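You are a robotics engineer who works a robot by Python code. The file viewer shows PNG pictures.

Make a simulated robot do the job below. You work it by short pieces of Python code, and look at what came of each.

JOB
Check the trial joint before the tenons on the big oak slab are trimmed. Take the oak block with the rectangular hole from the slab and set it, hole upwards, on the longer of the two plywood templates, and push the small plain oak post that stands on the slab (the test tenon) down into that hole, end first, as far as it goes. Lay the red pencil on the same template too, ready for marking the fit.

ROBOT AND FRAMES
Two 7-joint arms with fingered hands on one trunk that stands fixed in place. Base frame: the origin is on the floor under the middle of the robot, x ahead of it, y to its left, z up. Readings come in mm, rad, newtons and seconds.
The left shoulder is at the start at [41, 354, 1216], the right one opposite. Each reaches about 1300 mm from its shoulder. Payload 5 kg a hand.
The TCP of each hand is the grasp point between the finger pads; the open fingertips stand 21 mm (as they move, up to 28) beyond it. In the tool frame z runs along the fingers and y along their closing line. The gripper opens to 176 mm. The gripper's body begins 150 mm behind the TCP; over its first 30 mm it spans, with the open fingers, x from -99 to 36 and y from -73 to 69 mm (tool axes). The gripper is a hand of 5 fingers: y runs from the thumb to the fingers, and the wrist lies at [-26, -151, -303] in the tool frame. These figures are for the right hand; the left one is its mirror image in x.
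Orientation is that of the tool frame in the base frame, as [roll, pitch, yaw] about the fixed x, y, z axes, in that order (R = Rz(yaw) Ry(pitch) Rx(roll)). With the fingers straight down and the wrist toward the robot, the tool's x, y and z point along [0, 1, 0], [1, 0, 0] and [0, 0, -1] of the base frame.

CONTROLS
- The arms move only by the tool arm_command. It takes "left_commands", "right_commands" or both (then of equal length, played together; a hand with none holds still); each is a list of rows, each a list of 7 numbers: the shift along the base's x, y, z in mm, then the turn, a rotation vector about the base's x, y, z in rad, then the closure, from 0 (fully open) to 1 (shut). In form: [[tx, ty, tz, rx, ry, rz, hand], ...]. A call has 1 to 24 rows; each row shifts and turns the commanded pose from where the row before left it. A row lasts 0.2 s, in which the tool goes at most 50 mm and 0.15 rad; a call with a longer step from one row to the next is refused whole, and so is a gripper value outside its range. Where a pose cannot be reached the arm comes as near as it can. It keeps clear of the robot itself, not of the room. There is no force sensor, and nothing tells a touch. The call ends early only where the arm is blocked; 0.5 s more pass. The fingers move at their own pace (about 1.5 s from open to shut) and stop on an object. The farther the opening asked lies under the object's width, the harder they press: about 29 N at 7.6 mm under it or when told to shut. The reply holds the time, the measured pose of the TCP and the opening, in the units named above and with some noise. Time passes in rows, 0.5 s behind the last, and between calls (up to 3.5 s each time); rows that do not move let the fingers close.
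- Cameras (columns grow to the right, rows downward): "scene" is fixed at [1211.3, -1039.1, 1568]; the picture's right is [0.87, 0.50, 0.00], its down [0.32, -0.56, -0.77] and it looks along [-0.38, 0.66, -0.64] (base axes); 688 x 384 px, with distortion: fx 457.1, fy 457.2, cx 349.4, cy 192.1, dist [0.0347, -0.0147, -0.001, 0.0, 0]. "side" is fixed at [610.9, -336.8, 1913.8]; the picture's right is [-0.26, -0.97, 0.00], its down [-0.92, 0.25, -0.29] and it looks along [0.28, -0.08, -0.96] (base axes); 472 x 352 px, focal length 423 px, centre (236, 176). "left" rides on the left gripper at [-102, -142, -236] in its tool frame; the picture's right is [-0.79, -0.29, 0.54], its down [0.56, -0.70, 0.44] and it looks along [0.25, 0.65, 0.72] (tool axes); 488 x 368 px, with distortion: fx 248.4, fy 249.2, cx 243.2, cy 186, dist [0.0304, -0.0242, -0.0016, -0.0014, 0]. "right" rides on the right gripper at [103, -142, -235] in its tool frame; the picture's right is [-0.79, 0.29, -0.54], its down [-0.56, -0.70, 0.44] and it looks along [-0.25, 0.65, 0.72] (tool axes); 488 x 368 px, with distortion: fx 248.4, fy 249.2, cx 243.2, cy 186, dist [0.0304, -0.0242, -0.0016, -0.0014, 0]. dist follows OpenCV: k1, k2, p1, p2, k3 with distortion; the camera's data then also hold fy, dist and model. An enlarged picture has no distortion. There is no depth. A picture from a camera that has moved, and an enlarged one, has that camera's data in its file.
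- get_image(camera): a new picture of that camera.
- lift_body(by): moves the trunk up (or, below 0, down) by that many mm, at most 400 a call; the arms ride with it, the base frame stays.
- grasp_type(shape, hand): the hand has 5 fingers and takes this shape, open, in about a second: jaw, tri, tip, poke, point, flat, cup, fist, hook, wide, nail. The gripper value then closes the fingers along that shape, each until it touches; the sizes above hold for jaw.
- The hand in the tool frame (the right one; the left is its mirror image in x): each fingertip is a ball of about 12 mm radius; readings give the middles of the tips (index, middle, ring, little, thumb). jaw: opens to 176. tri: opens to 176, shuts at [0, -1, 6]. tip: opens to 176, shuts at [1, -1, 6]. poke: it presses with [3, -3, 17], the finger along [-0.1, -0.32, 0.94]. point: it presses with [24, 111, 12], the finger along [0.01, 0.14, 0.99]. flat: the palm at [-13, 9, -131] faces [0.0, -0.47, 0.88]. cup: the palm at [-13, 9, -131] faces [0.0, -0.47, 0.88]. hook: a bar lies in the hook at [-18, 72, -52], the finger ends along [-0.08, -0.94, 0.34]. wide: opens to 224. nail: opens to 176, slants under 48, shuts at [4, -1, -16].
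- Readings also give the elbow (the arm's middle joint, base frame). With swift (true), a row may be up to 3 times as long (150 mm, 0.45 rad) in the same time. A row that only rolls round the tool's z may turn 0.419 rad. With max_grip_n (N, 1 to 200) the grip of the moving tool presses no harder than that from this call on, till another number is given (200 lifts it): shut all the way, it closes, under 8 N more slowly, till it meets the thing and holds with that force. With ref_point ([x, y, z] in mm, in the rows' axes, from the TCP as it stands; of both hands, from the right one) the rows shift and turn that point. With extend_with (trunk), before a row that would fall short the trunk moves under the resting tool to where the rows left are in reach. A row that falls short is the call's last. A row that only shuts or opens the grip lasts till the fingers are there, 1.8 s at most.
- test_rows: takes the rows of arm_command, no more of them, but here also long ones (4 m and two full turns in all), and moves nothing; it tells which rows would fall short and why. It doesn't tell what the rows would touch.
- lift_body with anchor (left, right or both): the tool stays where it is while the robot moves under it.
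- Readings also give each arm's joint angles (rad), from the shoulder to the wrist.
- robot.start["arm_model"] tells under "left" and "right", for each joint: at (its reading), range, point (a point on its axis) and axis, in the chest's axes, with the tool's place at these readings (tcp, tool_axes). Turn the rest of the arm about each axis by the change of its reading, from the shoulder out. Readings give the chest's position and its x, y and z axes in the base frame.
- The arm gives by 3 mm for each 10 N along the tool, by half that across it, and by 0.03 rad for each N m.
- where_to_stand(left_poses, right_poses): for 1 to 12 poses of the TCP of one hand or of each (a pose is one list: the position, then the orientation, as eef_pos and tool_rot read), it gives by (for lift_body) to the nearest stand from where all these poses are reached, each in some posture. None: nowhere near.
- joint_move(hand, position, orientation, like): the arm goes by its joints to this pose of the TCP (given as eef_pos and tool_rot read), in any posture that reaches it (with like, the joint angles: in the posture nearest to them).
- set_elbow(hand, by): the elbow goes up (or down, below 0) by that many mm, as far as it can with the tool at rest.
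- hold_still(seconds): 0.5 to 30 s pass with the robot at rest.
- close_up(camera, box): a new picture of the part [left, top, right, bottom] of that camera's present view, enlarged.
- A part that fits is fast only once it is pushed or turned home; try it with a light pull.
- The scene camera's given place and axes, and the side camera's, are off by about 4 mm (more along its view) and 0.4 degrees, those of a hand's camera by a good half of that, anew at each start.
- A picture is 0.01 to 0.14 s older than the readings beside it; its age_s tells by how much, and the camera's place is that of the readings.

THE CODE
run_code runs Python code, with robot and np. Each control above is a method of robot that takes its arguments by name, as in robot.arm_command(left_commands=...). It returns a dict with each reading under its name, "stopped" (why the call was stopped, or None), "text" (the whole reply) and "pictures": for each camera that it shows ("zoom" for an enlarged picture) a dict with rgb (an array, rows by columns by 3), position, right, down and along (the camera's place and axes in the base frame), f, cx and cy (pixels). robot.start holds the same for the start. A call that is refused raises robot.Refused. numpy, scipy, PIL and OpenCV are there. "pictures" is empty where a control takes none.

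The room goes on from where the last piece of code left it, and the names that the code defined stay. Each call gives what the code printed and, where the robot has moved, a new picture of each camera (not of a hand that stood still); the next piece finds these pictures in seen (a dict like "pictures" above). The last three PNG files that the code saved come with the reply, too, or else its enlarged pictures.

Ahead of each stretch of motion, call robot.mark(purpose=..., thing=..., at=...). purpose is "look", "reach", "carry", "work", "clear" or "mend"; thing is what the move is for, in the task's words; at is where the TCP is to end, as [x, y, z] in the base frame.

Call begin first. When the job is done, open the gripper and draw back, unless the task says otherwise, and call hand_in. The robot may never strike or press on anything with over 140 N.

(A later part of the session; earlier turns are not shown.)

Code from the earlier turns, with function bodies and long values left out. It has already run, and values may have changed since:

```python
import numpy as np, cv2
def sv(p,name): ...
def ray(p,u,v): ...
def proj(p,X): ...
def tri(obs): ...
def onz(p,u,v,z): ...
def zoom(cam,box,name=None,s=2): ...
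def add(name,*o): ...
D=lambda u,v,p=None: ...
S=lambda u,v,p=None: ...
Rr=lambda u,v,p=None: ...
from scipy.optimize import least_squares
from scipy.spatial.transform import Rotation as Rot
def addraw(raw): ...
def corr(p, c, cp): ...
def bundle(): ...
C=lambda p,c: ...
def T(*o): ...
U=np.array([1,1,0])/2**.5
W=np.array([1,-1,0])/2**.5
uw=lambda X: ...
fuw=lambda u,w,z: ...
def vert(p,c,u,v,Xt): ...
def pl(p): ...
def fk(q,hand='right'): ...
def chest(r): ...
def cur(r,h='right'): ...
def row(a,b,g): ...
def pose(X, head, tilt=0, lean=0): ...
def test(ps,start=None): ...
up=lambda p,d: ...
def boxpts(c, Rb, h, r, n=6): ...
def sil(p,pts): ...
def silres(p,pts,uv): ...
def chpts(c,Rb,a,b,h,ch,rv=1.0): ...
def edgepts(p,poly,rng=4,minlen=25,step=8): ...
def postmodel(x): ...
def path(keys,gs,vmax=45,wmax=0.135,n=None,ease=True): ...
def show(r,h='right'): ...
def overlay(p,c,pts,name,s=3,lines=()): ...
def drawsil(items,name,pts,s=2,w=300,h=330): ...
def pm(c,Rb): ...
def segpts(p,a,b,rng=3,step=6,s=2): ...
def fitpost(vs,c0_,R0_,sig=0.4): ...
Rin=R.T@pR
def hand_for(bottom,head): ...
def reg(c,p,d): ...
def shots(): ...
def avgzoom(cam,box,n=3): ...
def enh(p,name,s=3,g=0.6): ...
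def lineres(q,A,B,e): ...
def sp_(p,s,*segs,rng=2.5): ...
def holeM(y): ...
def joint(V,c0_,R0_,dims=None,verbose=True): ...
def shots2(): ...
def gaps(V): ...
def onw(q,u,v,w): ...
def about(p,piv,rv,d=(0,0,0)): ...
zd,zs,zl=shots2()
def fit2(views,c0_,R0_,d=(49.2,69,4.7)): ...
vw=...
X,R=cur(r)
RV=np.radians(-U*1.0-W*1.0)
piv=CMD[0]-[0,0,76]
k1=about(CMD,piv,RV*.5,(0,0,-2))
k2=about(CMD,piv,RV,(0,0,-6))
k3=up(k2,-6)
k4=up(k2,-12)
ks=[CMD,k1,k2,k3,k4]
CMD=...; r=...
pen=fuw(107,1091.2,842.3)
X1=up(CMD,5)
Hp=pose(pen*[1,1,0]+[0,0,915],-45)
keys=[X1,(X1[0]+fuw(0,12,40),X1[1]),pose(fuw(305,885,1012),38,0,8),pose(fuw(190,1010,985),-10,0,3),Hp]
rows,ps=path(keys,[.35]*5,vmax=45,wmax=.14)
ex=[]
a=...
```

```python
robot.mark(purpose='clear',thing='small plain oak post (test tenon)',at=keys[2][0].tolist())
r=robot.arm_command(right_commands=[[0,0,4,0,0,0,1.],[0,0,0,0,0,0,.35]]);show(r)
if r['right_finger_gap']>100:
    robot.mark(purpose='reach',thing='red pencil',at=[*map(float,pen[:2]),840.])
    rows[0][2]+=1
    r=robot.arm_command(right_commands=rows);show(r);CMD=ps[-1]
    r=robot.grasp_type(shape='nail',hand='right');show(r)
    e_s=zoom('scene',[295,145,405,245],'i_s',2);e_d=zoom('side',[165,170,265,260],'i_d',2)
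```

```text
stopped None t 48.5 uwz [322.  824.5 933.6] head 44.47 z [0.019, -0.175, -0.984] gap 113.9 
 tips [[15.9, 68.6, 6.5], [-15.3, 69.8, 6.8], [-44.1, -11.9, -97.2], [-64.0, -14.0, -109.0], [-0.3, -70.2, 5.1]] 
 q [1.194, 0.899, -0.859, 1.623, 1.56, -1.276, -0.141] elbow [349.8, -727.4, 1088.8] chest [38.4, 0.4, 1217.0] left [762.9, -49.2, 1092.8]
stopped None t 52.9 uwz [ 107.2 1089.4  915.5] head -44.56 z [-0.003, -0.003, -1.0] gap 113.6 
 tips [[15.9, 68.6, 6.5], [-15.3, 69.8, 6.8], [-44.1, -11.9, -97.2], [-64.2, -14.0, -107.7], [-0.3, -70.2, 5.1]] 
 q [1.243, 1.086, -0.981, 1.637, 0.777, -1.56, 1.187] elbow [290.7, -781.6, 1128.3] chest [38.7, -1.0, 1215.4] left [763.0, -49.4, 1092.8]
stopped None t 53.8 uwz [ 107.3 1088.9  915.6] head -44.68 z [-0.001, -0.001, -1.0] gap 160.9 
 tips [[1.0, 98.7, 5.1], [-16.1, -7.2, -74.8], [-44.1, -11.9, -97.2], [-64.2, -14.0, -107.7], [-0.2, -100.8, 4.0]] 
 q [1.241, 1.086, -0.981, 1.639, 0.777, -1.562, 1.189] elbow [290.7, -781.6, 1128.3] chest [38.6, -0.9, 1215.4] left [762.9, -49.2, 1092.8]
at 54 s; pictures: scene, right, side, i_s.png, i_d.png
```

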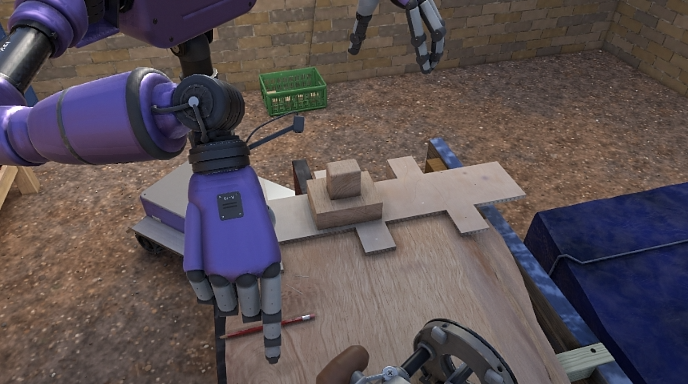

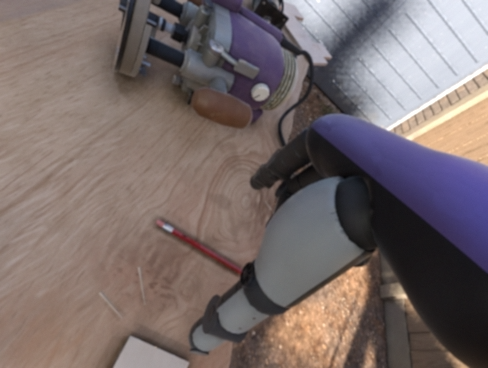

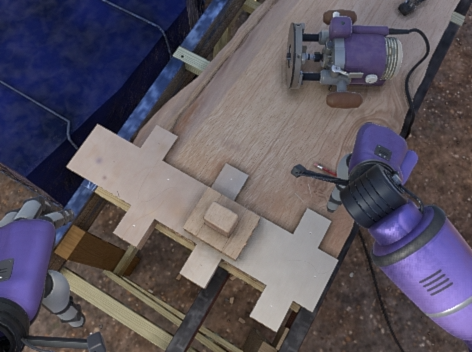

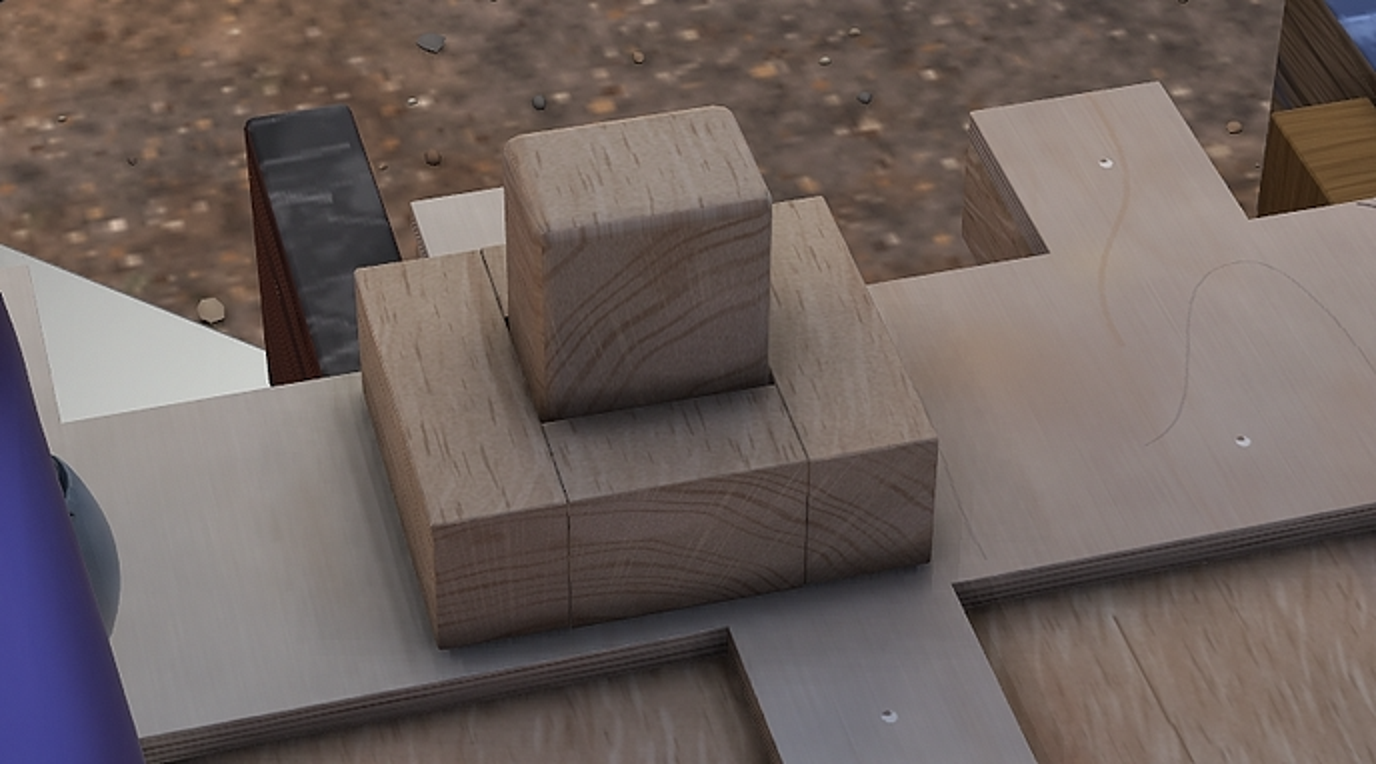

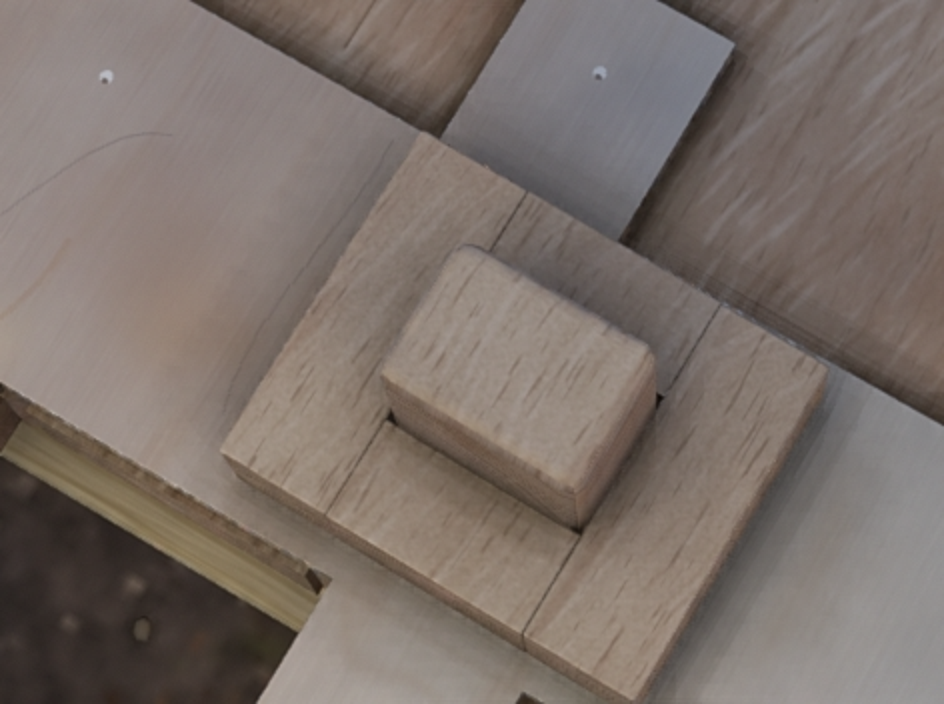

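```python
for a,b in [((383,377),(727,108)),((577,490),(508,143)),((654,352),(546,236)),((465,244),(769,195))]:
    X,e=T(('side',e_d,2,*a),('scene',e_s,2,*b));print(uw(X),e)
n_r=zoom('right',[140,190,270,300]);print('ferrule etc in hand cam',proj(C(n_r,'right'),np.array([fuw(169.4,1091.1,842.4),fuw(107,1091.2,842.4)]))*2)
tgt=(CMD[0]+fuw(-2,2,-42),CMD[1])
rows,ps=path([CMD,tgt],[.4,.895],n=7)
for q_ in rows: q_[6]=.895
r=robot.arm_command(right_commands=rows+[[0,0,0,0,0,0,.895]]);show(r);CMD=tgt;print(uw(CMD[0]))
n_r=zoom('right',[150,170,310,310]);overlay(n_r,'right',[fuw(169.4,1091.1,842.4),fuw(107,1091.2,842.4)],'o1',2)
n_s=zoom('scene',[215,270,330,355],'n_s',2)
```

```text
[351.3 799.4 967.1] [0.5 0.5]
[285.9 799.3 966.9] [0.4 0.4]
[286.5 845.1 967.5] [0. 0.]
[350.8 844.9 968.9] [0.4 0.4]
ferrule etc in hand cam [[268.3 274.8]
 [534.8 435. ]]
stopped None t 56.2 uwz [ 104.7 1092.8  873. ] head -44.62 z [-0.002, -0.003, -1.0] gap 47.6 
 tips [[3.7, 31.3, -15.0], [-15.9, -7.4, -82.5], [-44.1, -11.9, -97.2], [-64.2, -14.0, -107.7], [1.5, -41.7, -8.7]] 
 q [1.182, 1.089, -0.986, 1.632, 0.752, -1.503, 1.213] elbow [278.4, -784.1, 1113.3] chest [38.6, -0.9, 1215.4] left [762.9, -49.3, 1092.8]
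[ 105.  1093.2  873. ]
at 57 s; pictures: scene, right, side, o1.png, n_s.png
```

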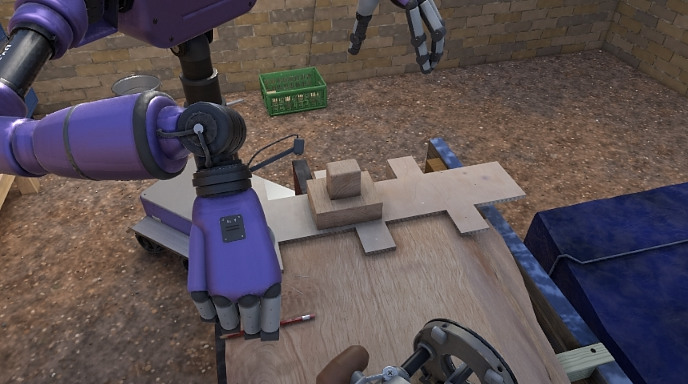

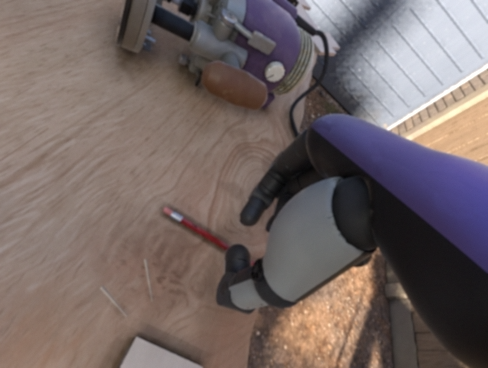

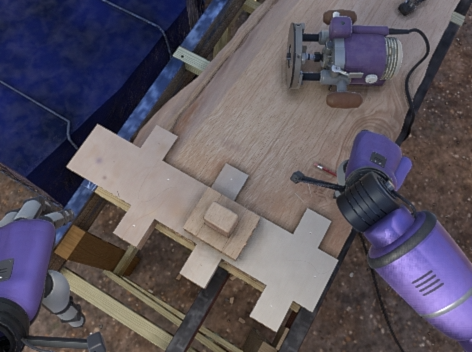

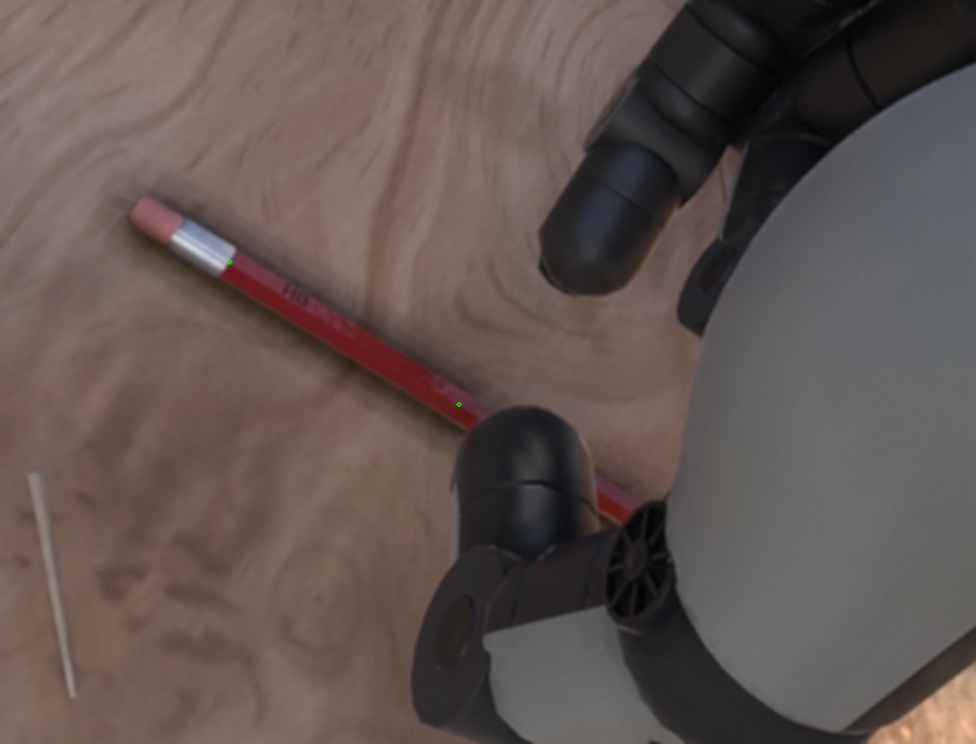

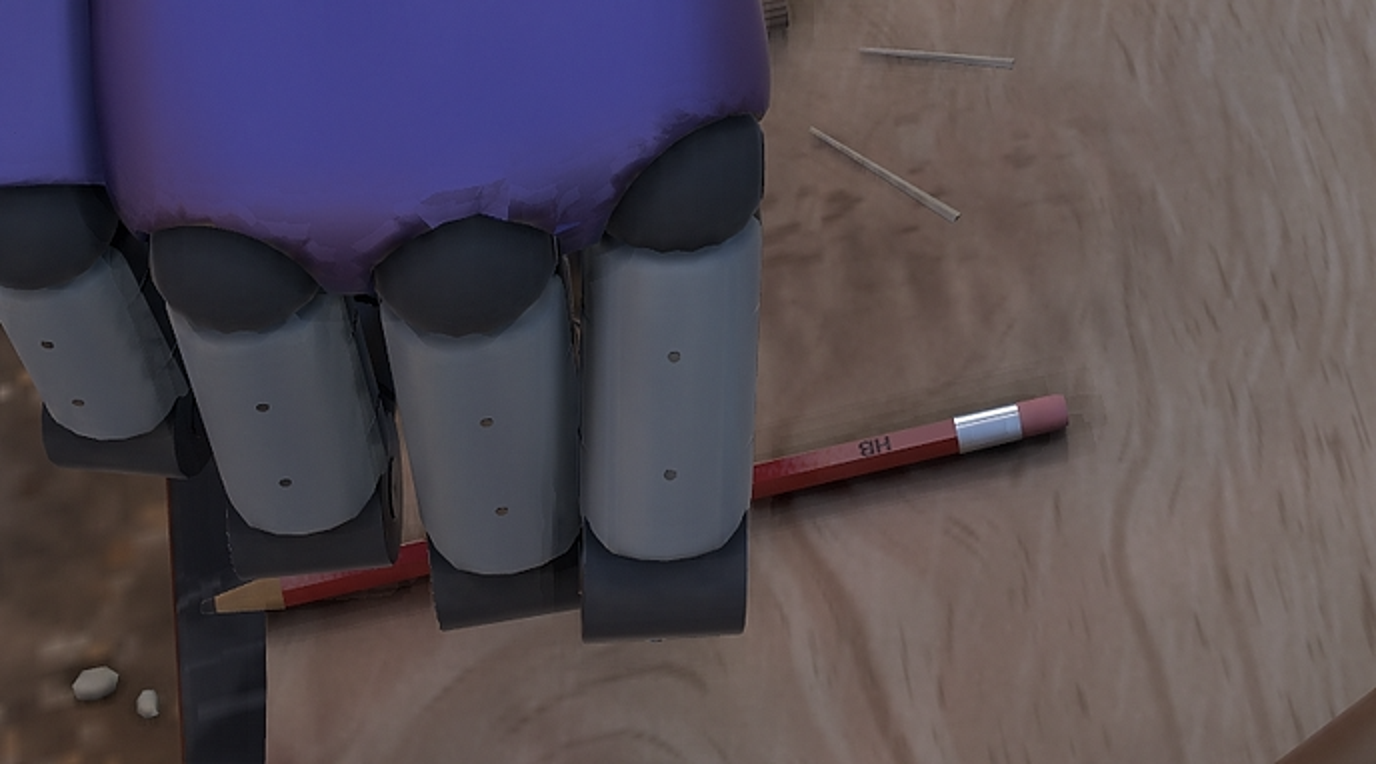

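```python
g=robot.get_image(camera='right');print(g['text'])
n_r=zoom('right',[150,170,310,310]);overlay(n_r,'right',[fuw(169.4,1091.1,842.4),fuw(107,1091.2,842.4)],'o1',2)
t=robot.test_rows(right_commands=[[0,0,0,0,0,0,.895]]);print(t['text'])
```

```text
taken
every row is in reach
right fingertips at the last pose, as now bent (base frame): [[867.0, -712.0, 886.0], [832.0, -704.0, 955.0], [808.0, -721.0, 969.0], [792.0, -734.0, 980.0], [828.0, -675.0, 888.0]]
at 57 s; pictures: scene, side, o1.png
```

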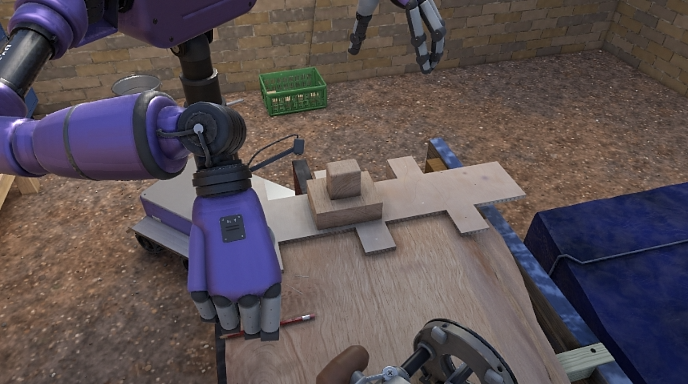

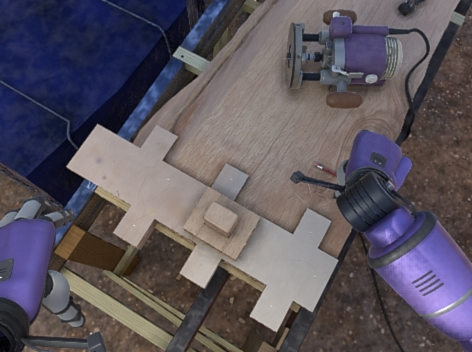

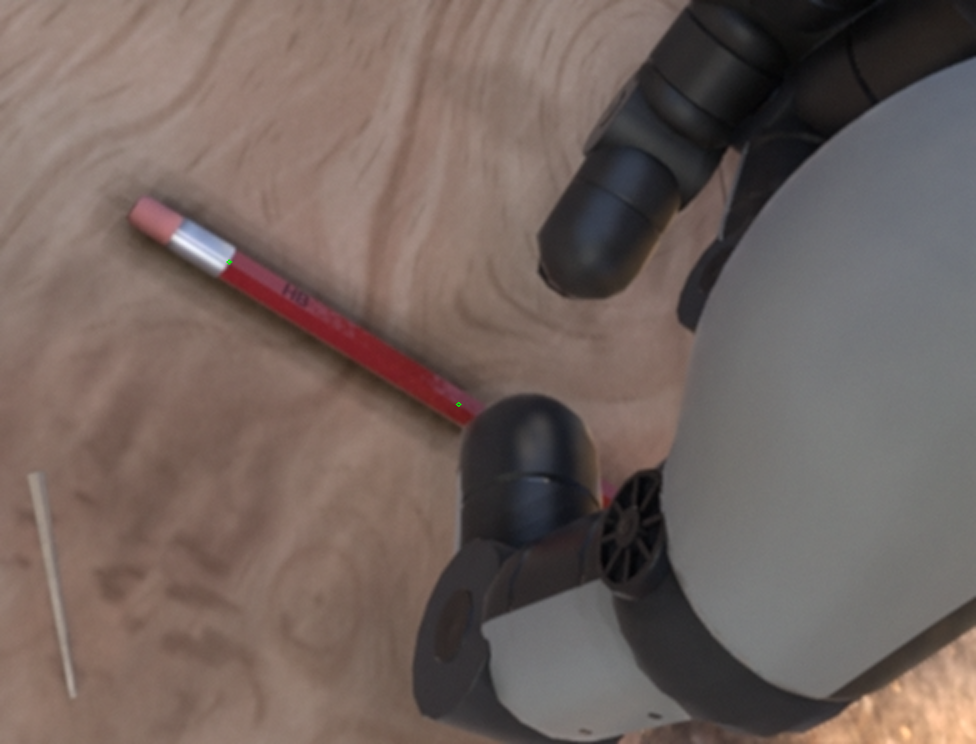

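```python
rows=[[0,0,-7,0,0,0,.895],[0,0,-11,0,0,0,.895],[0,0,-8,0,0,0,.895],[0,0,-3.5,0,0,0,.895]]
r=robot.arm_command(right_commands=rows);show(r);CMD=up(CMD,-29.5)
X,R=cur(r);tp=np.array(r['right_fingertips']);print('index',uw(X+R@tp[0]),'thumb',uw(X+R@tp[4]))
n_r=zoom('right',[170,170,300,290]);overlay(n_r,'right',[fuw(169.4,1091.1,842.4),fuw(107,1091.2,842.4)],'o1',2)
```

```text
stopped None t 57.9 uwz [ 105.8 1093.   843.2] head -44.62 z [-0.002, -0.001, -1.0] gap 17.7 
 tips [[4.7, 22.1, -15.2], [-15.3, -7.8, -83.1], [-44.1, -11.9, -97.2], [-64.2, -14.0, -107.7], [4.1, -24.1, -17.0]] 
 q [1.155, 1.086, -1.009, 1.62, 0.735, -1.461, 1.236] elbow [279.7, -781.5, 1107.8] chest [38.5, -0.9, 1215.8] left [762.8, -49.3, 1093.1]
index [ 110.7 1115.1  858.4] thumb [ 109.8 1068.9  860.2]
at 58 s; pictures: scene, right, side, o1.png
```

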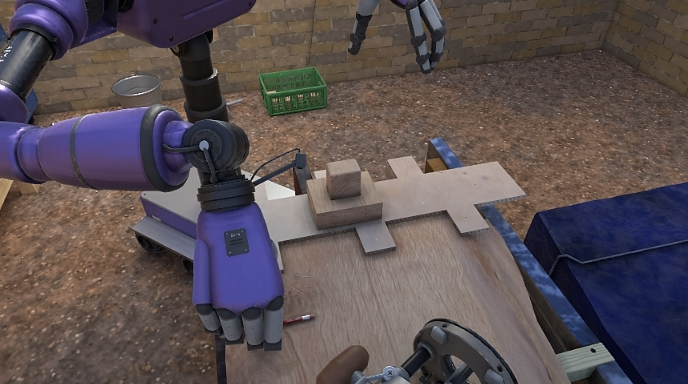

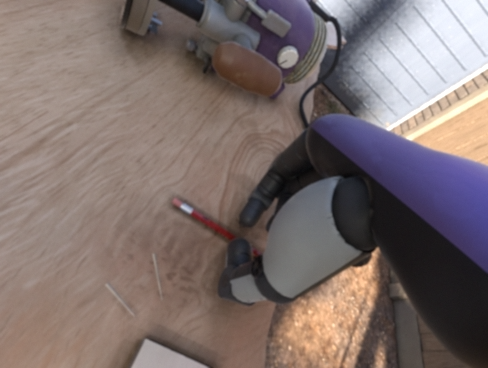

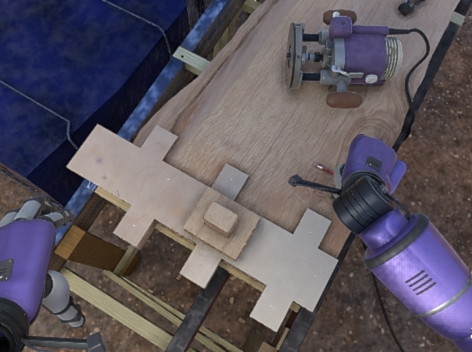

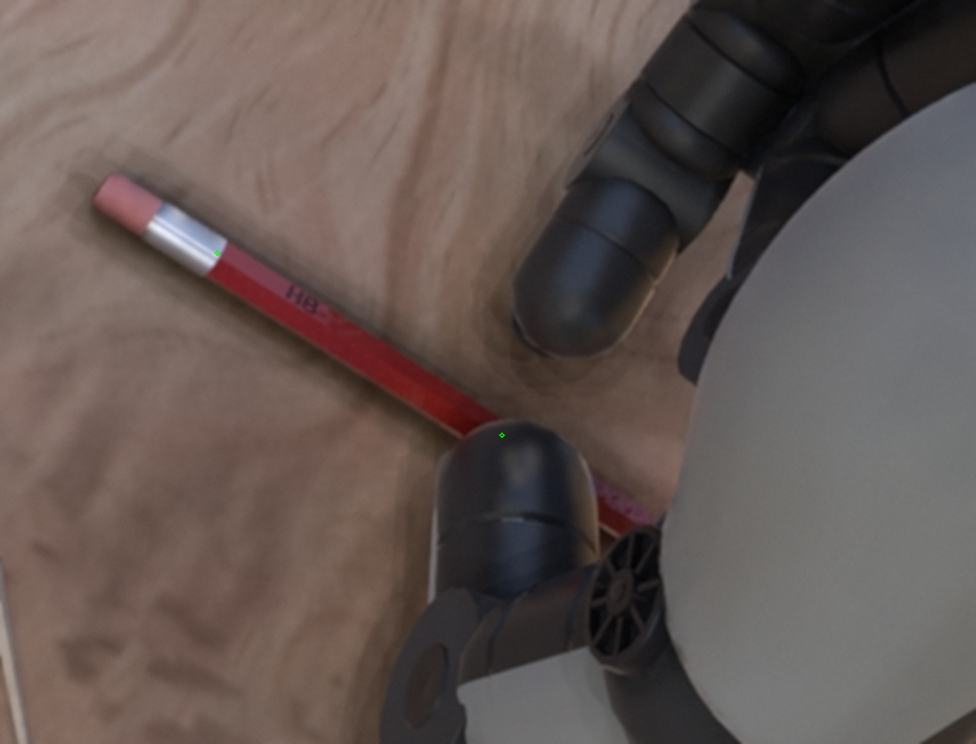

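```python
n_r=avgzoom('right',[215,195,285,275],2)
q=dict(n_r);im=n_r['rgb'].astype(float);q['rgb']=(np.clip(im/np.percentile(im,99),0,1)**.5*255).astype(np.uint8)
pts=[X+R@tp[0],X+R@tp[4]]
overlay(q,'right',pts+[pts[0]*[1,1,0]+[0,0,838.5]],'o1',3)
n_s=avgzoom('scene',[235,305,305,365],2);enh(n_s,'e_s',2,.5)
print(n_r['f']*3/np.linalg.norm(pts[0]-n_r['position']))
```

```text
12.068182272584258
at 58 s; pictures: o1.png, e_s.png
```

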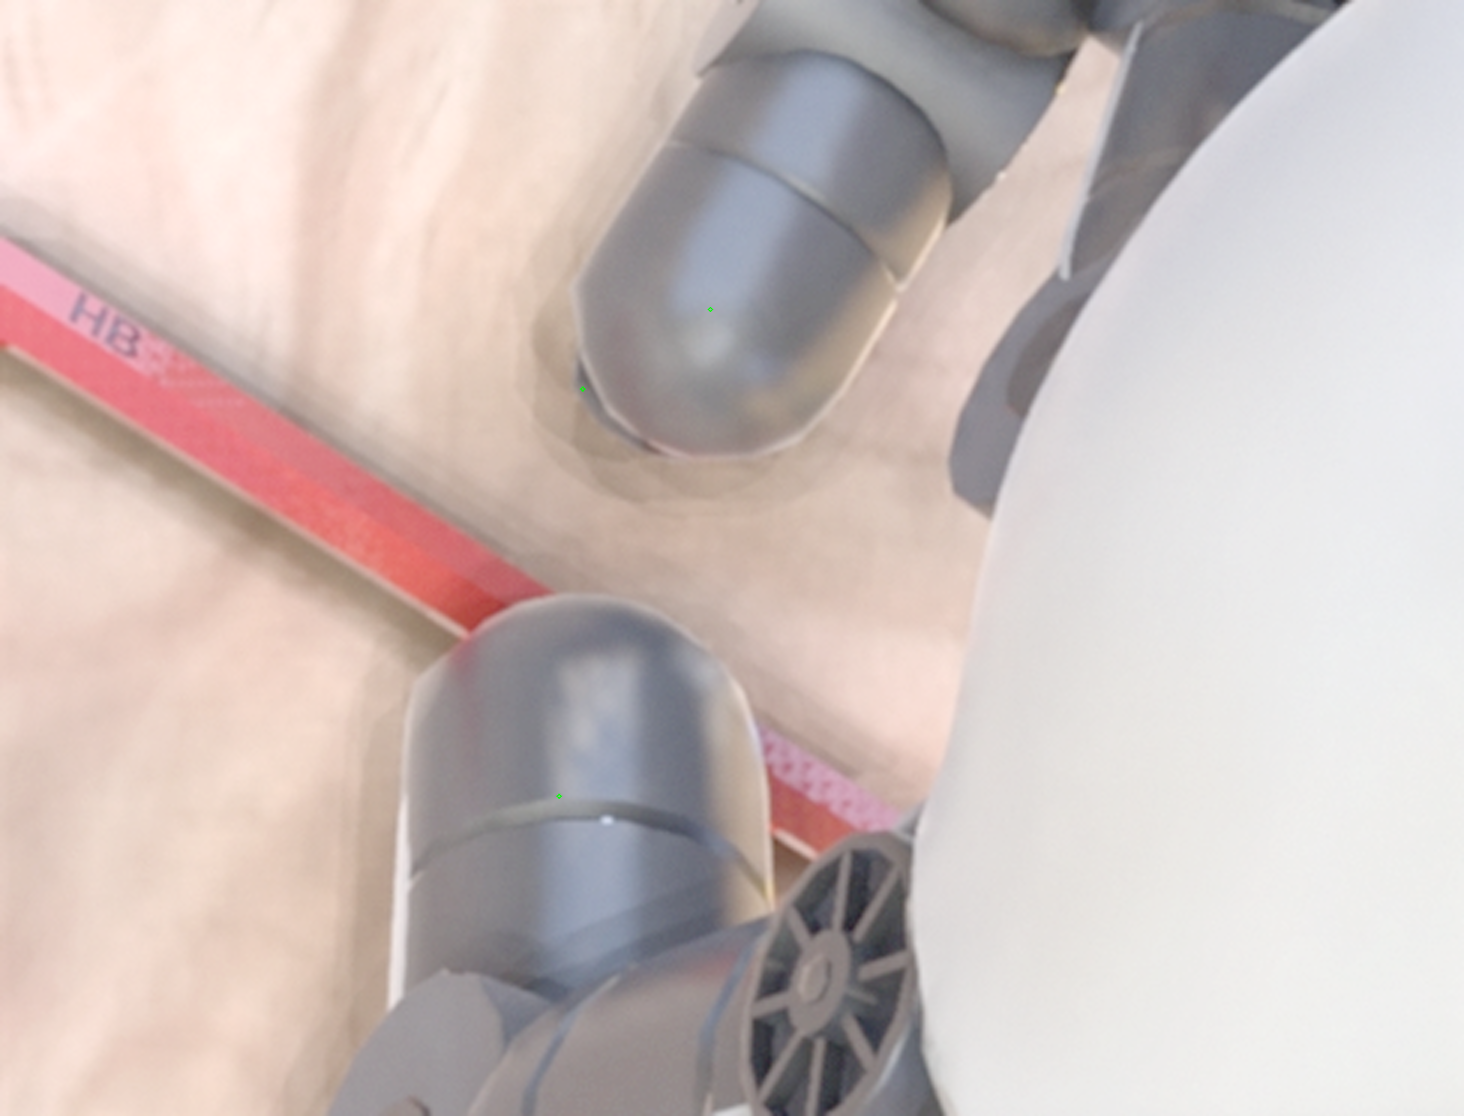

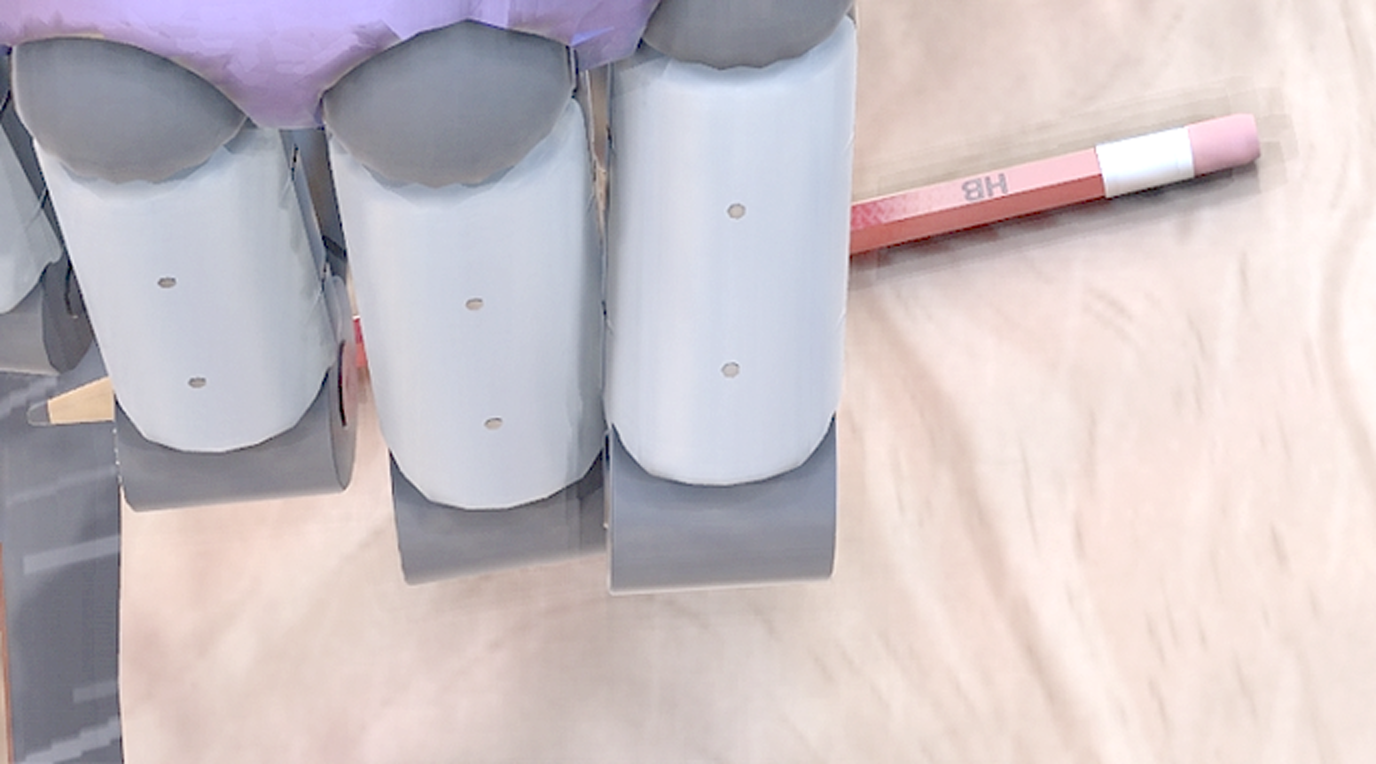

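```python
ds=[fuw(-1.5,-1.0,-3),fuw(0,0,-3),fuw(0,0,-1.8)]
r=robot.arm_command(right_commands=[[*map(float,d),0,0,0,.895] for d in ds]+[[0,0,0,0,0,0,1.],[0,0,0,0,0,0,1.]],max_grip_n=5);show(r);CMD=(CMD[0]+sum(ds),CMD[1]);print(uw(CMD[0]))
X,R=cur(r);tp=np.array(r['right_fingertips']);print('index',uw(X+R@tp[0]),'thumb',uw(X+R@tp[4]))
n_r=avgzoom('right',[165,180,295,290],1);enh(n_r,'e_r',2,.6)
```

```text
stopped None t 60.3 uwz [ 103.6 1091.8  837.8] head -44.62 z [0.002, 0.003, -1.0] gap 1.3 
 tips [[6.6, 12.9, -15.6], [-15.1, -8.2, -90.1], [-44.0, -11.4, -102.3], [-63.0, -13.3, -113.8], [3.4, -12.7, -17.2]] 
 q [1.143, 1.091, -1.009, 1.627, 0.73, -1.452, 1.244] elbow [275.5, -780.2, 1105.2] chest [38.3, -0.8, 1215.7] left [762.8, -49.1, 1092.9]
[ 103.5 1092.2  835.7]
index [ 110.2 1104.7  853.4] thumb [ 106.9 1079.1  855. ]
at 60 s; pictures: scene, right, side, e_r.png
```

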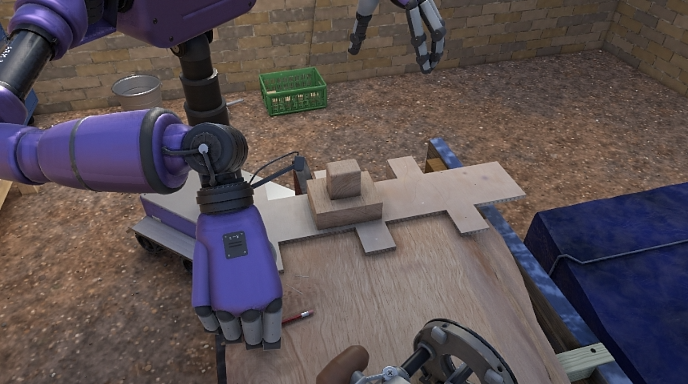

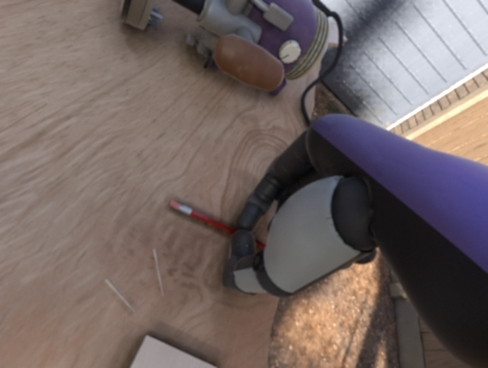

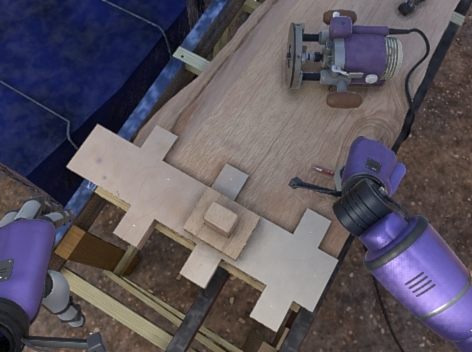

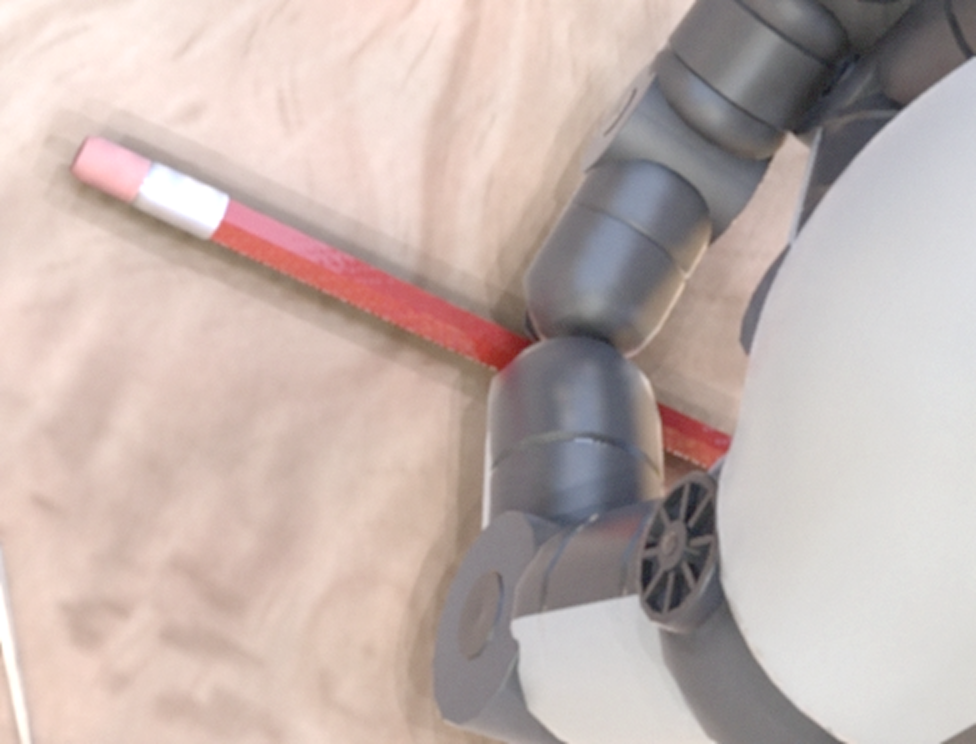

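```python
robot.mark(purpose='carry',thing='red pencil',at=fuw(132,822,850).tolist())
r=robot.arm_command(right_commands=[[0,0,6,0,0,0,1.],[0,0,8,0,0,0,1.],[0,0,8,0,0,0,1.],[0,0,8,0,0,0,1.]]);show(r);CMD=up(CMD,30);rQ=r
n_r=avgzoom('right',[165,180,295,290],1);enh(n_r,'e_r',2,.6)
n_s=zoom('scene',[210,280,330,355],'n_s',2)
n_d=zoom('side',[300,140,380,200],'n_d',2)
```

```text
stopped None t 61.6 uwz [ 103.6 1090.4  865.2] head -44.56 z [-0.002, -0.003, -1.0] gap 0.0 
 tips [[5.9, 13.0, -14.2], [-14.3, -4.9, -98.6], [-43.5, -7.4, -111.6], [-63.4, -10.8, -121.7], [3.8, -12.1, -17.1]] 
 q [1.171, 1.091, -0.99, 1.637, 0.745, -1.494, 1.223] elbow [279.9, -783.6, 1114.3] chest [38.5, -0.9, 1215.7] left [762.8, -49.3, 1092.9]
at 62 s; pictures: scene, right, side, e_r.png, n_s.png, n_d.png
```

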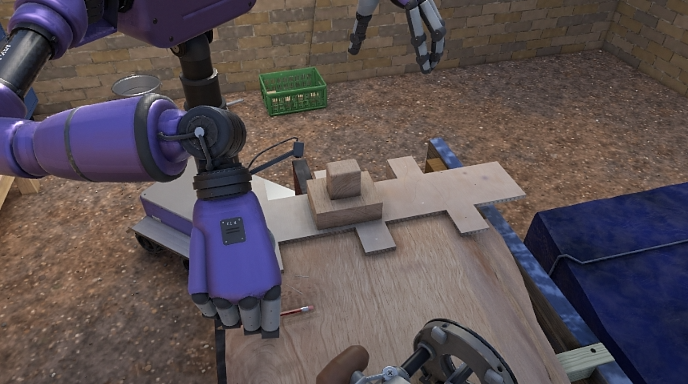

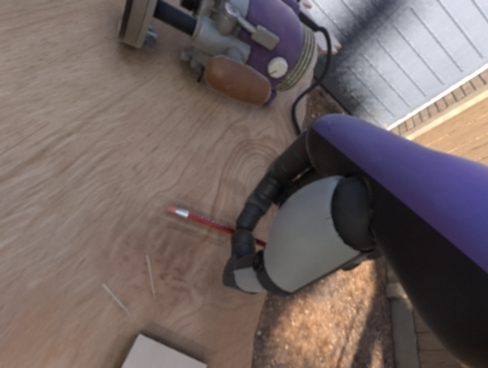

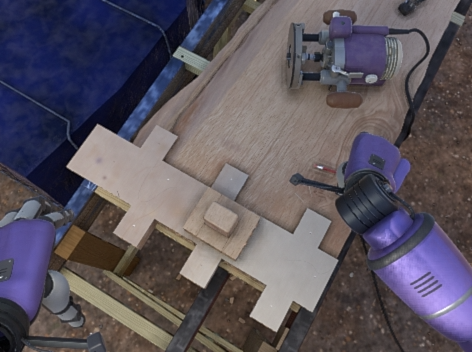

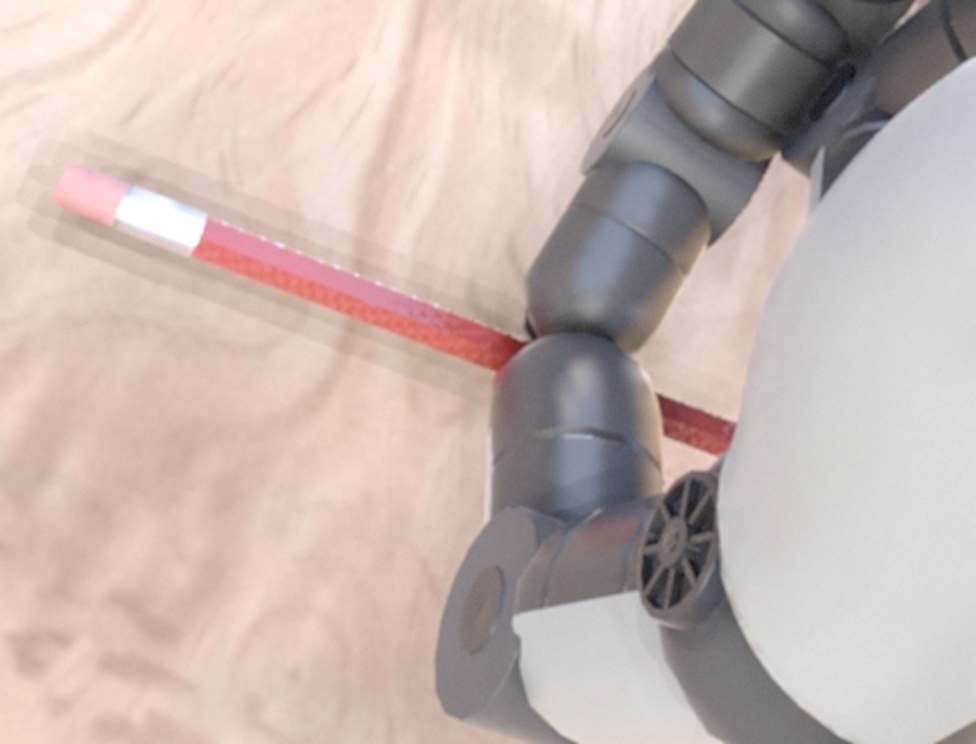

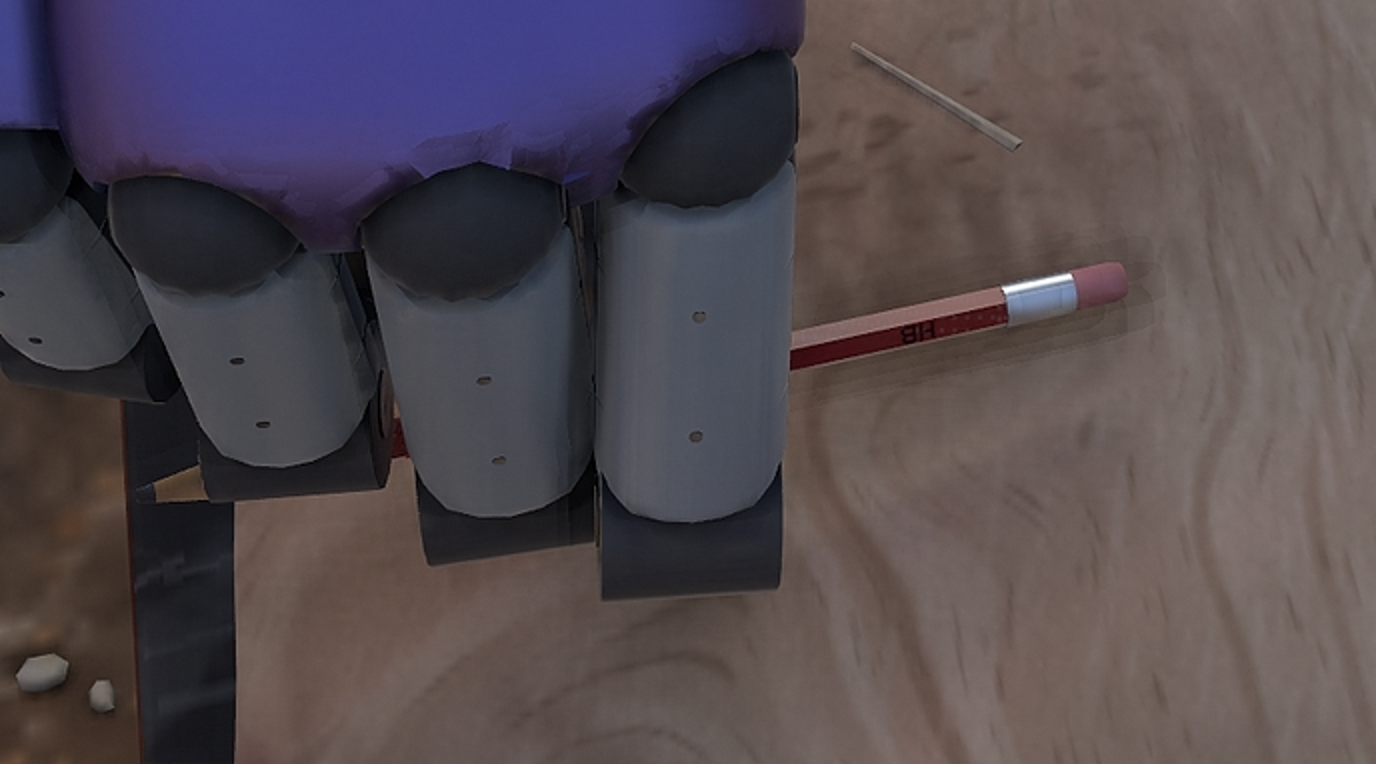

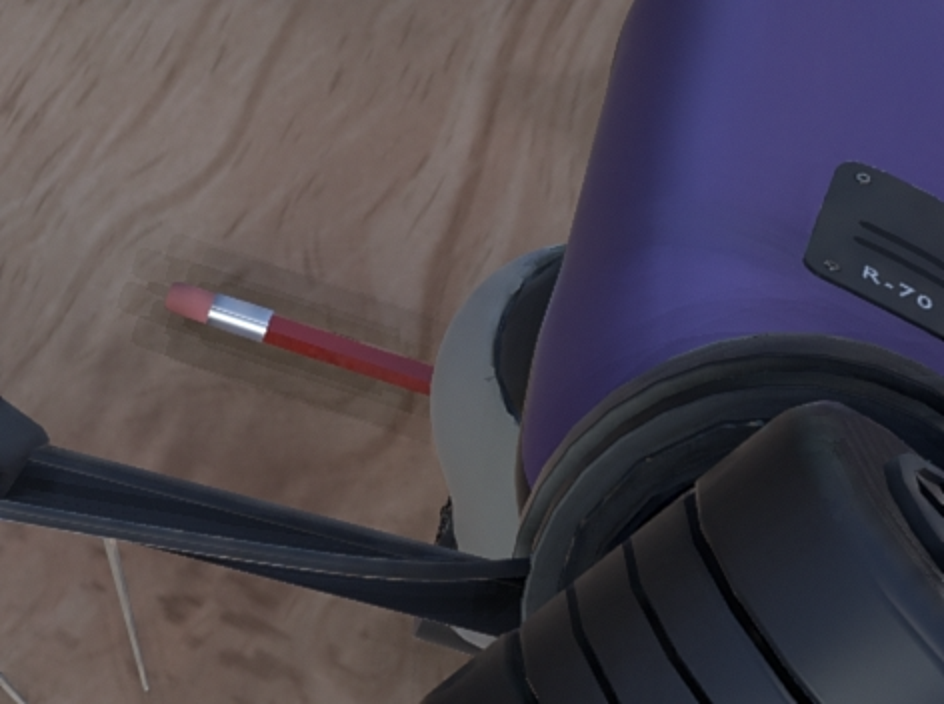

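```python
F,e=T(('scene',n_s,2,1005,306),('side',n_d,2,268,326),('right',n_r,2,200,237));print('ferrule',uw(F),e)
E_,e=T(('scene',n_s,2,1126,280),('side',n_d,2,166,298),('right',n_r,2,57,187));print('eraser',uw(E_),e)
o,d=ray(C(n_s,'scene'),138/2,495/2)
# tip: on this ray, and in the plane of the pencil's line seen by the hand camera
q=C(n_r,'right');o2,d1=ray(q,200/2,237/2);_,d2=ray(q,720/2,436/2);nn=np.cross(d1,d2)
Tp=o+d*((o2-o)@nn)/(d@nn);print('tip',uw(Tp),'len',np.linalg.norm(Tp-F),np.linalg.norm(Tp-E_))
dv=E_-Tp;print('heading',np.degrees(np.arctan2(dv[1],dv[0])),'slope',np.degrees(np.arcsin(dv[2]/np.linalg.norm(dv))))
X,R=cur(rQ);Ein=R.T@(E_-X);Tin=R.T@(Tp-X);print(Ein,Tin)
```

```text
ferrule [ 169.3 1084.2  859.3] [0.3 0.7 0.8]
eraser [ 192.  1080.8  854.3] [0.3 0.5 0.6]
tip [  20.8 1102.5  885.7] len 151.91139076955287 175.4232795252048
heading 52.21666725503109 slope -10.325268941233372
[88.5 -9.  10.8] [-82.9  11.3 -20.4]
at 62 s; pictures: none, as the robot has not moved
```

```python
L1=pose(fuw(132,822,850),-45)
robot.mark(purpose='carry',thing='red pencil',at=L1[0].tolist())
keys=[CMD,pose(fuw(106,1060,888),-45),pose(fuw(129,860,890),-45),up(L1,20)]
rows,ps=path(keys,[1]*4,vmax=28);print(len(rows))
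t=robot.test_rows(right_commands=rows+[[0,0,-20,0,0,0,1]])['text'];print(t)
if t.startswith('every row'):
    r=robot.arm_command(right_commands=rows);show(r);CMD=ps[-1]
    n_r=avgzoom('right',[145,170,295,300],1);enh(n_r,'e_r',2,.8)
    n_s=zoom('scene',[205,175,335,265],'n_s',2)
```

```text
13
every row is in reach
right fingertips at the last pose, as now bent (base frame): [[687.0, -491.0, 864.0], [660.0, -494.0, 948.0], [638.0, -513.0, 961.0], [621.0, -525.0, 971.0], [668.0, -476.0, 866.0]]
stopped None t 64.6 uwz [131.1 821.2 869.1] head -44.91 z [0.002, 0.006, -1.0] gap 0.0 
 tips [[5.9, 13.0, -14.2], [-14.3, -4.9, -98.6], [-43.5, -7.4, -111.6], [-63.4, -10.8, -121.7], [3.8, -12.1, -17.1]] 
 q [1.126, 1.079, -1.035, 2.225, 0.74, -1.883, 1.679] elbow [279.7, -779.4, 1097.5] chest [39.4, 0.4, 1214.5] left [762.9, -49.2, 1093.1]
at 65 s; pictures: scene, right, side, e_r.png, n_s.png
```

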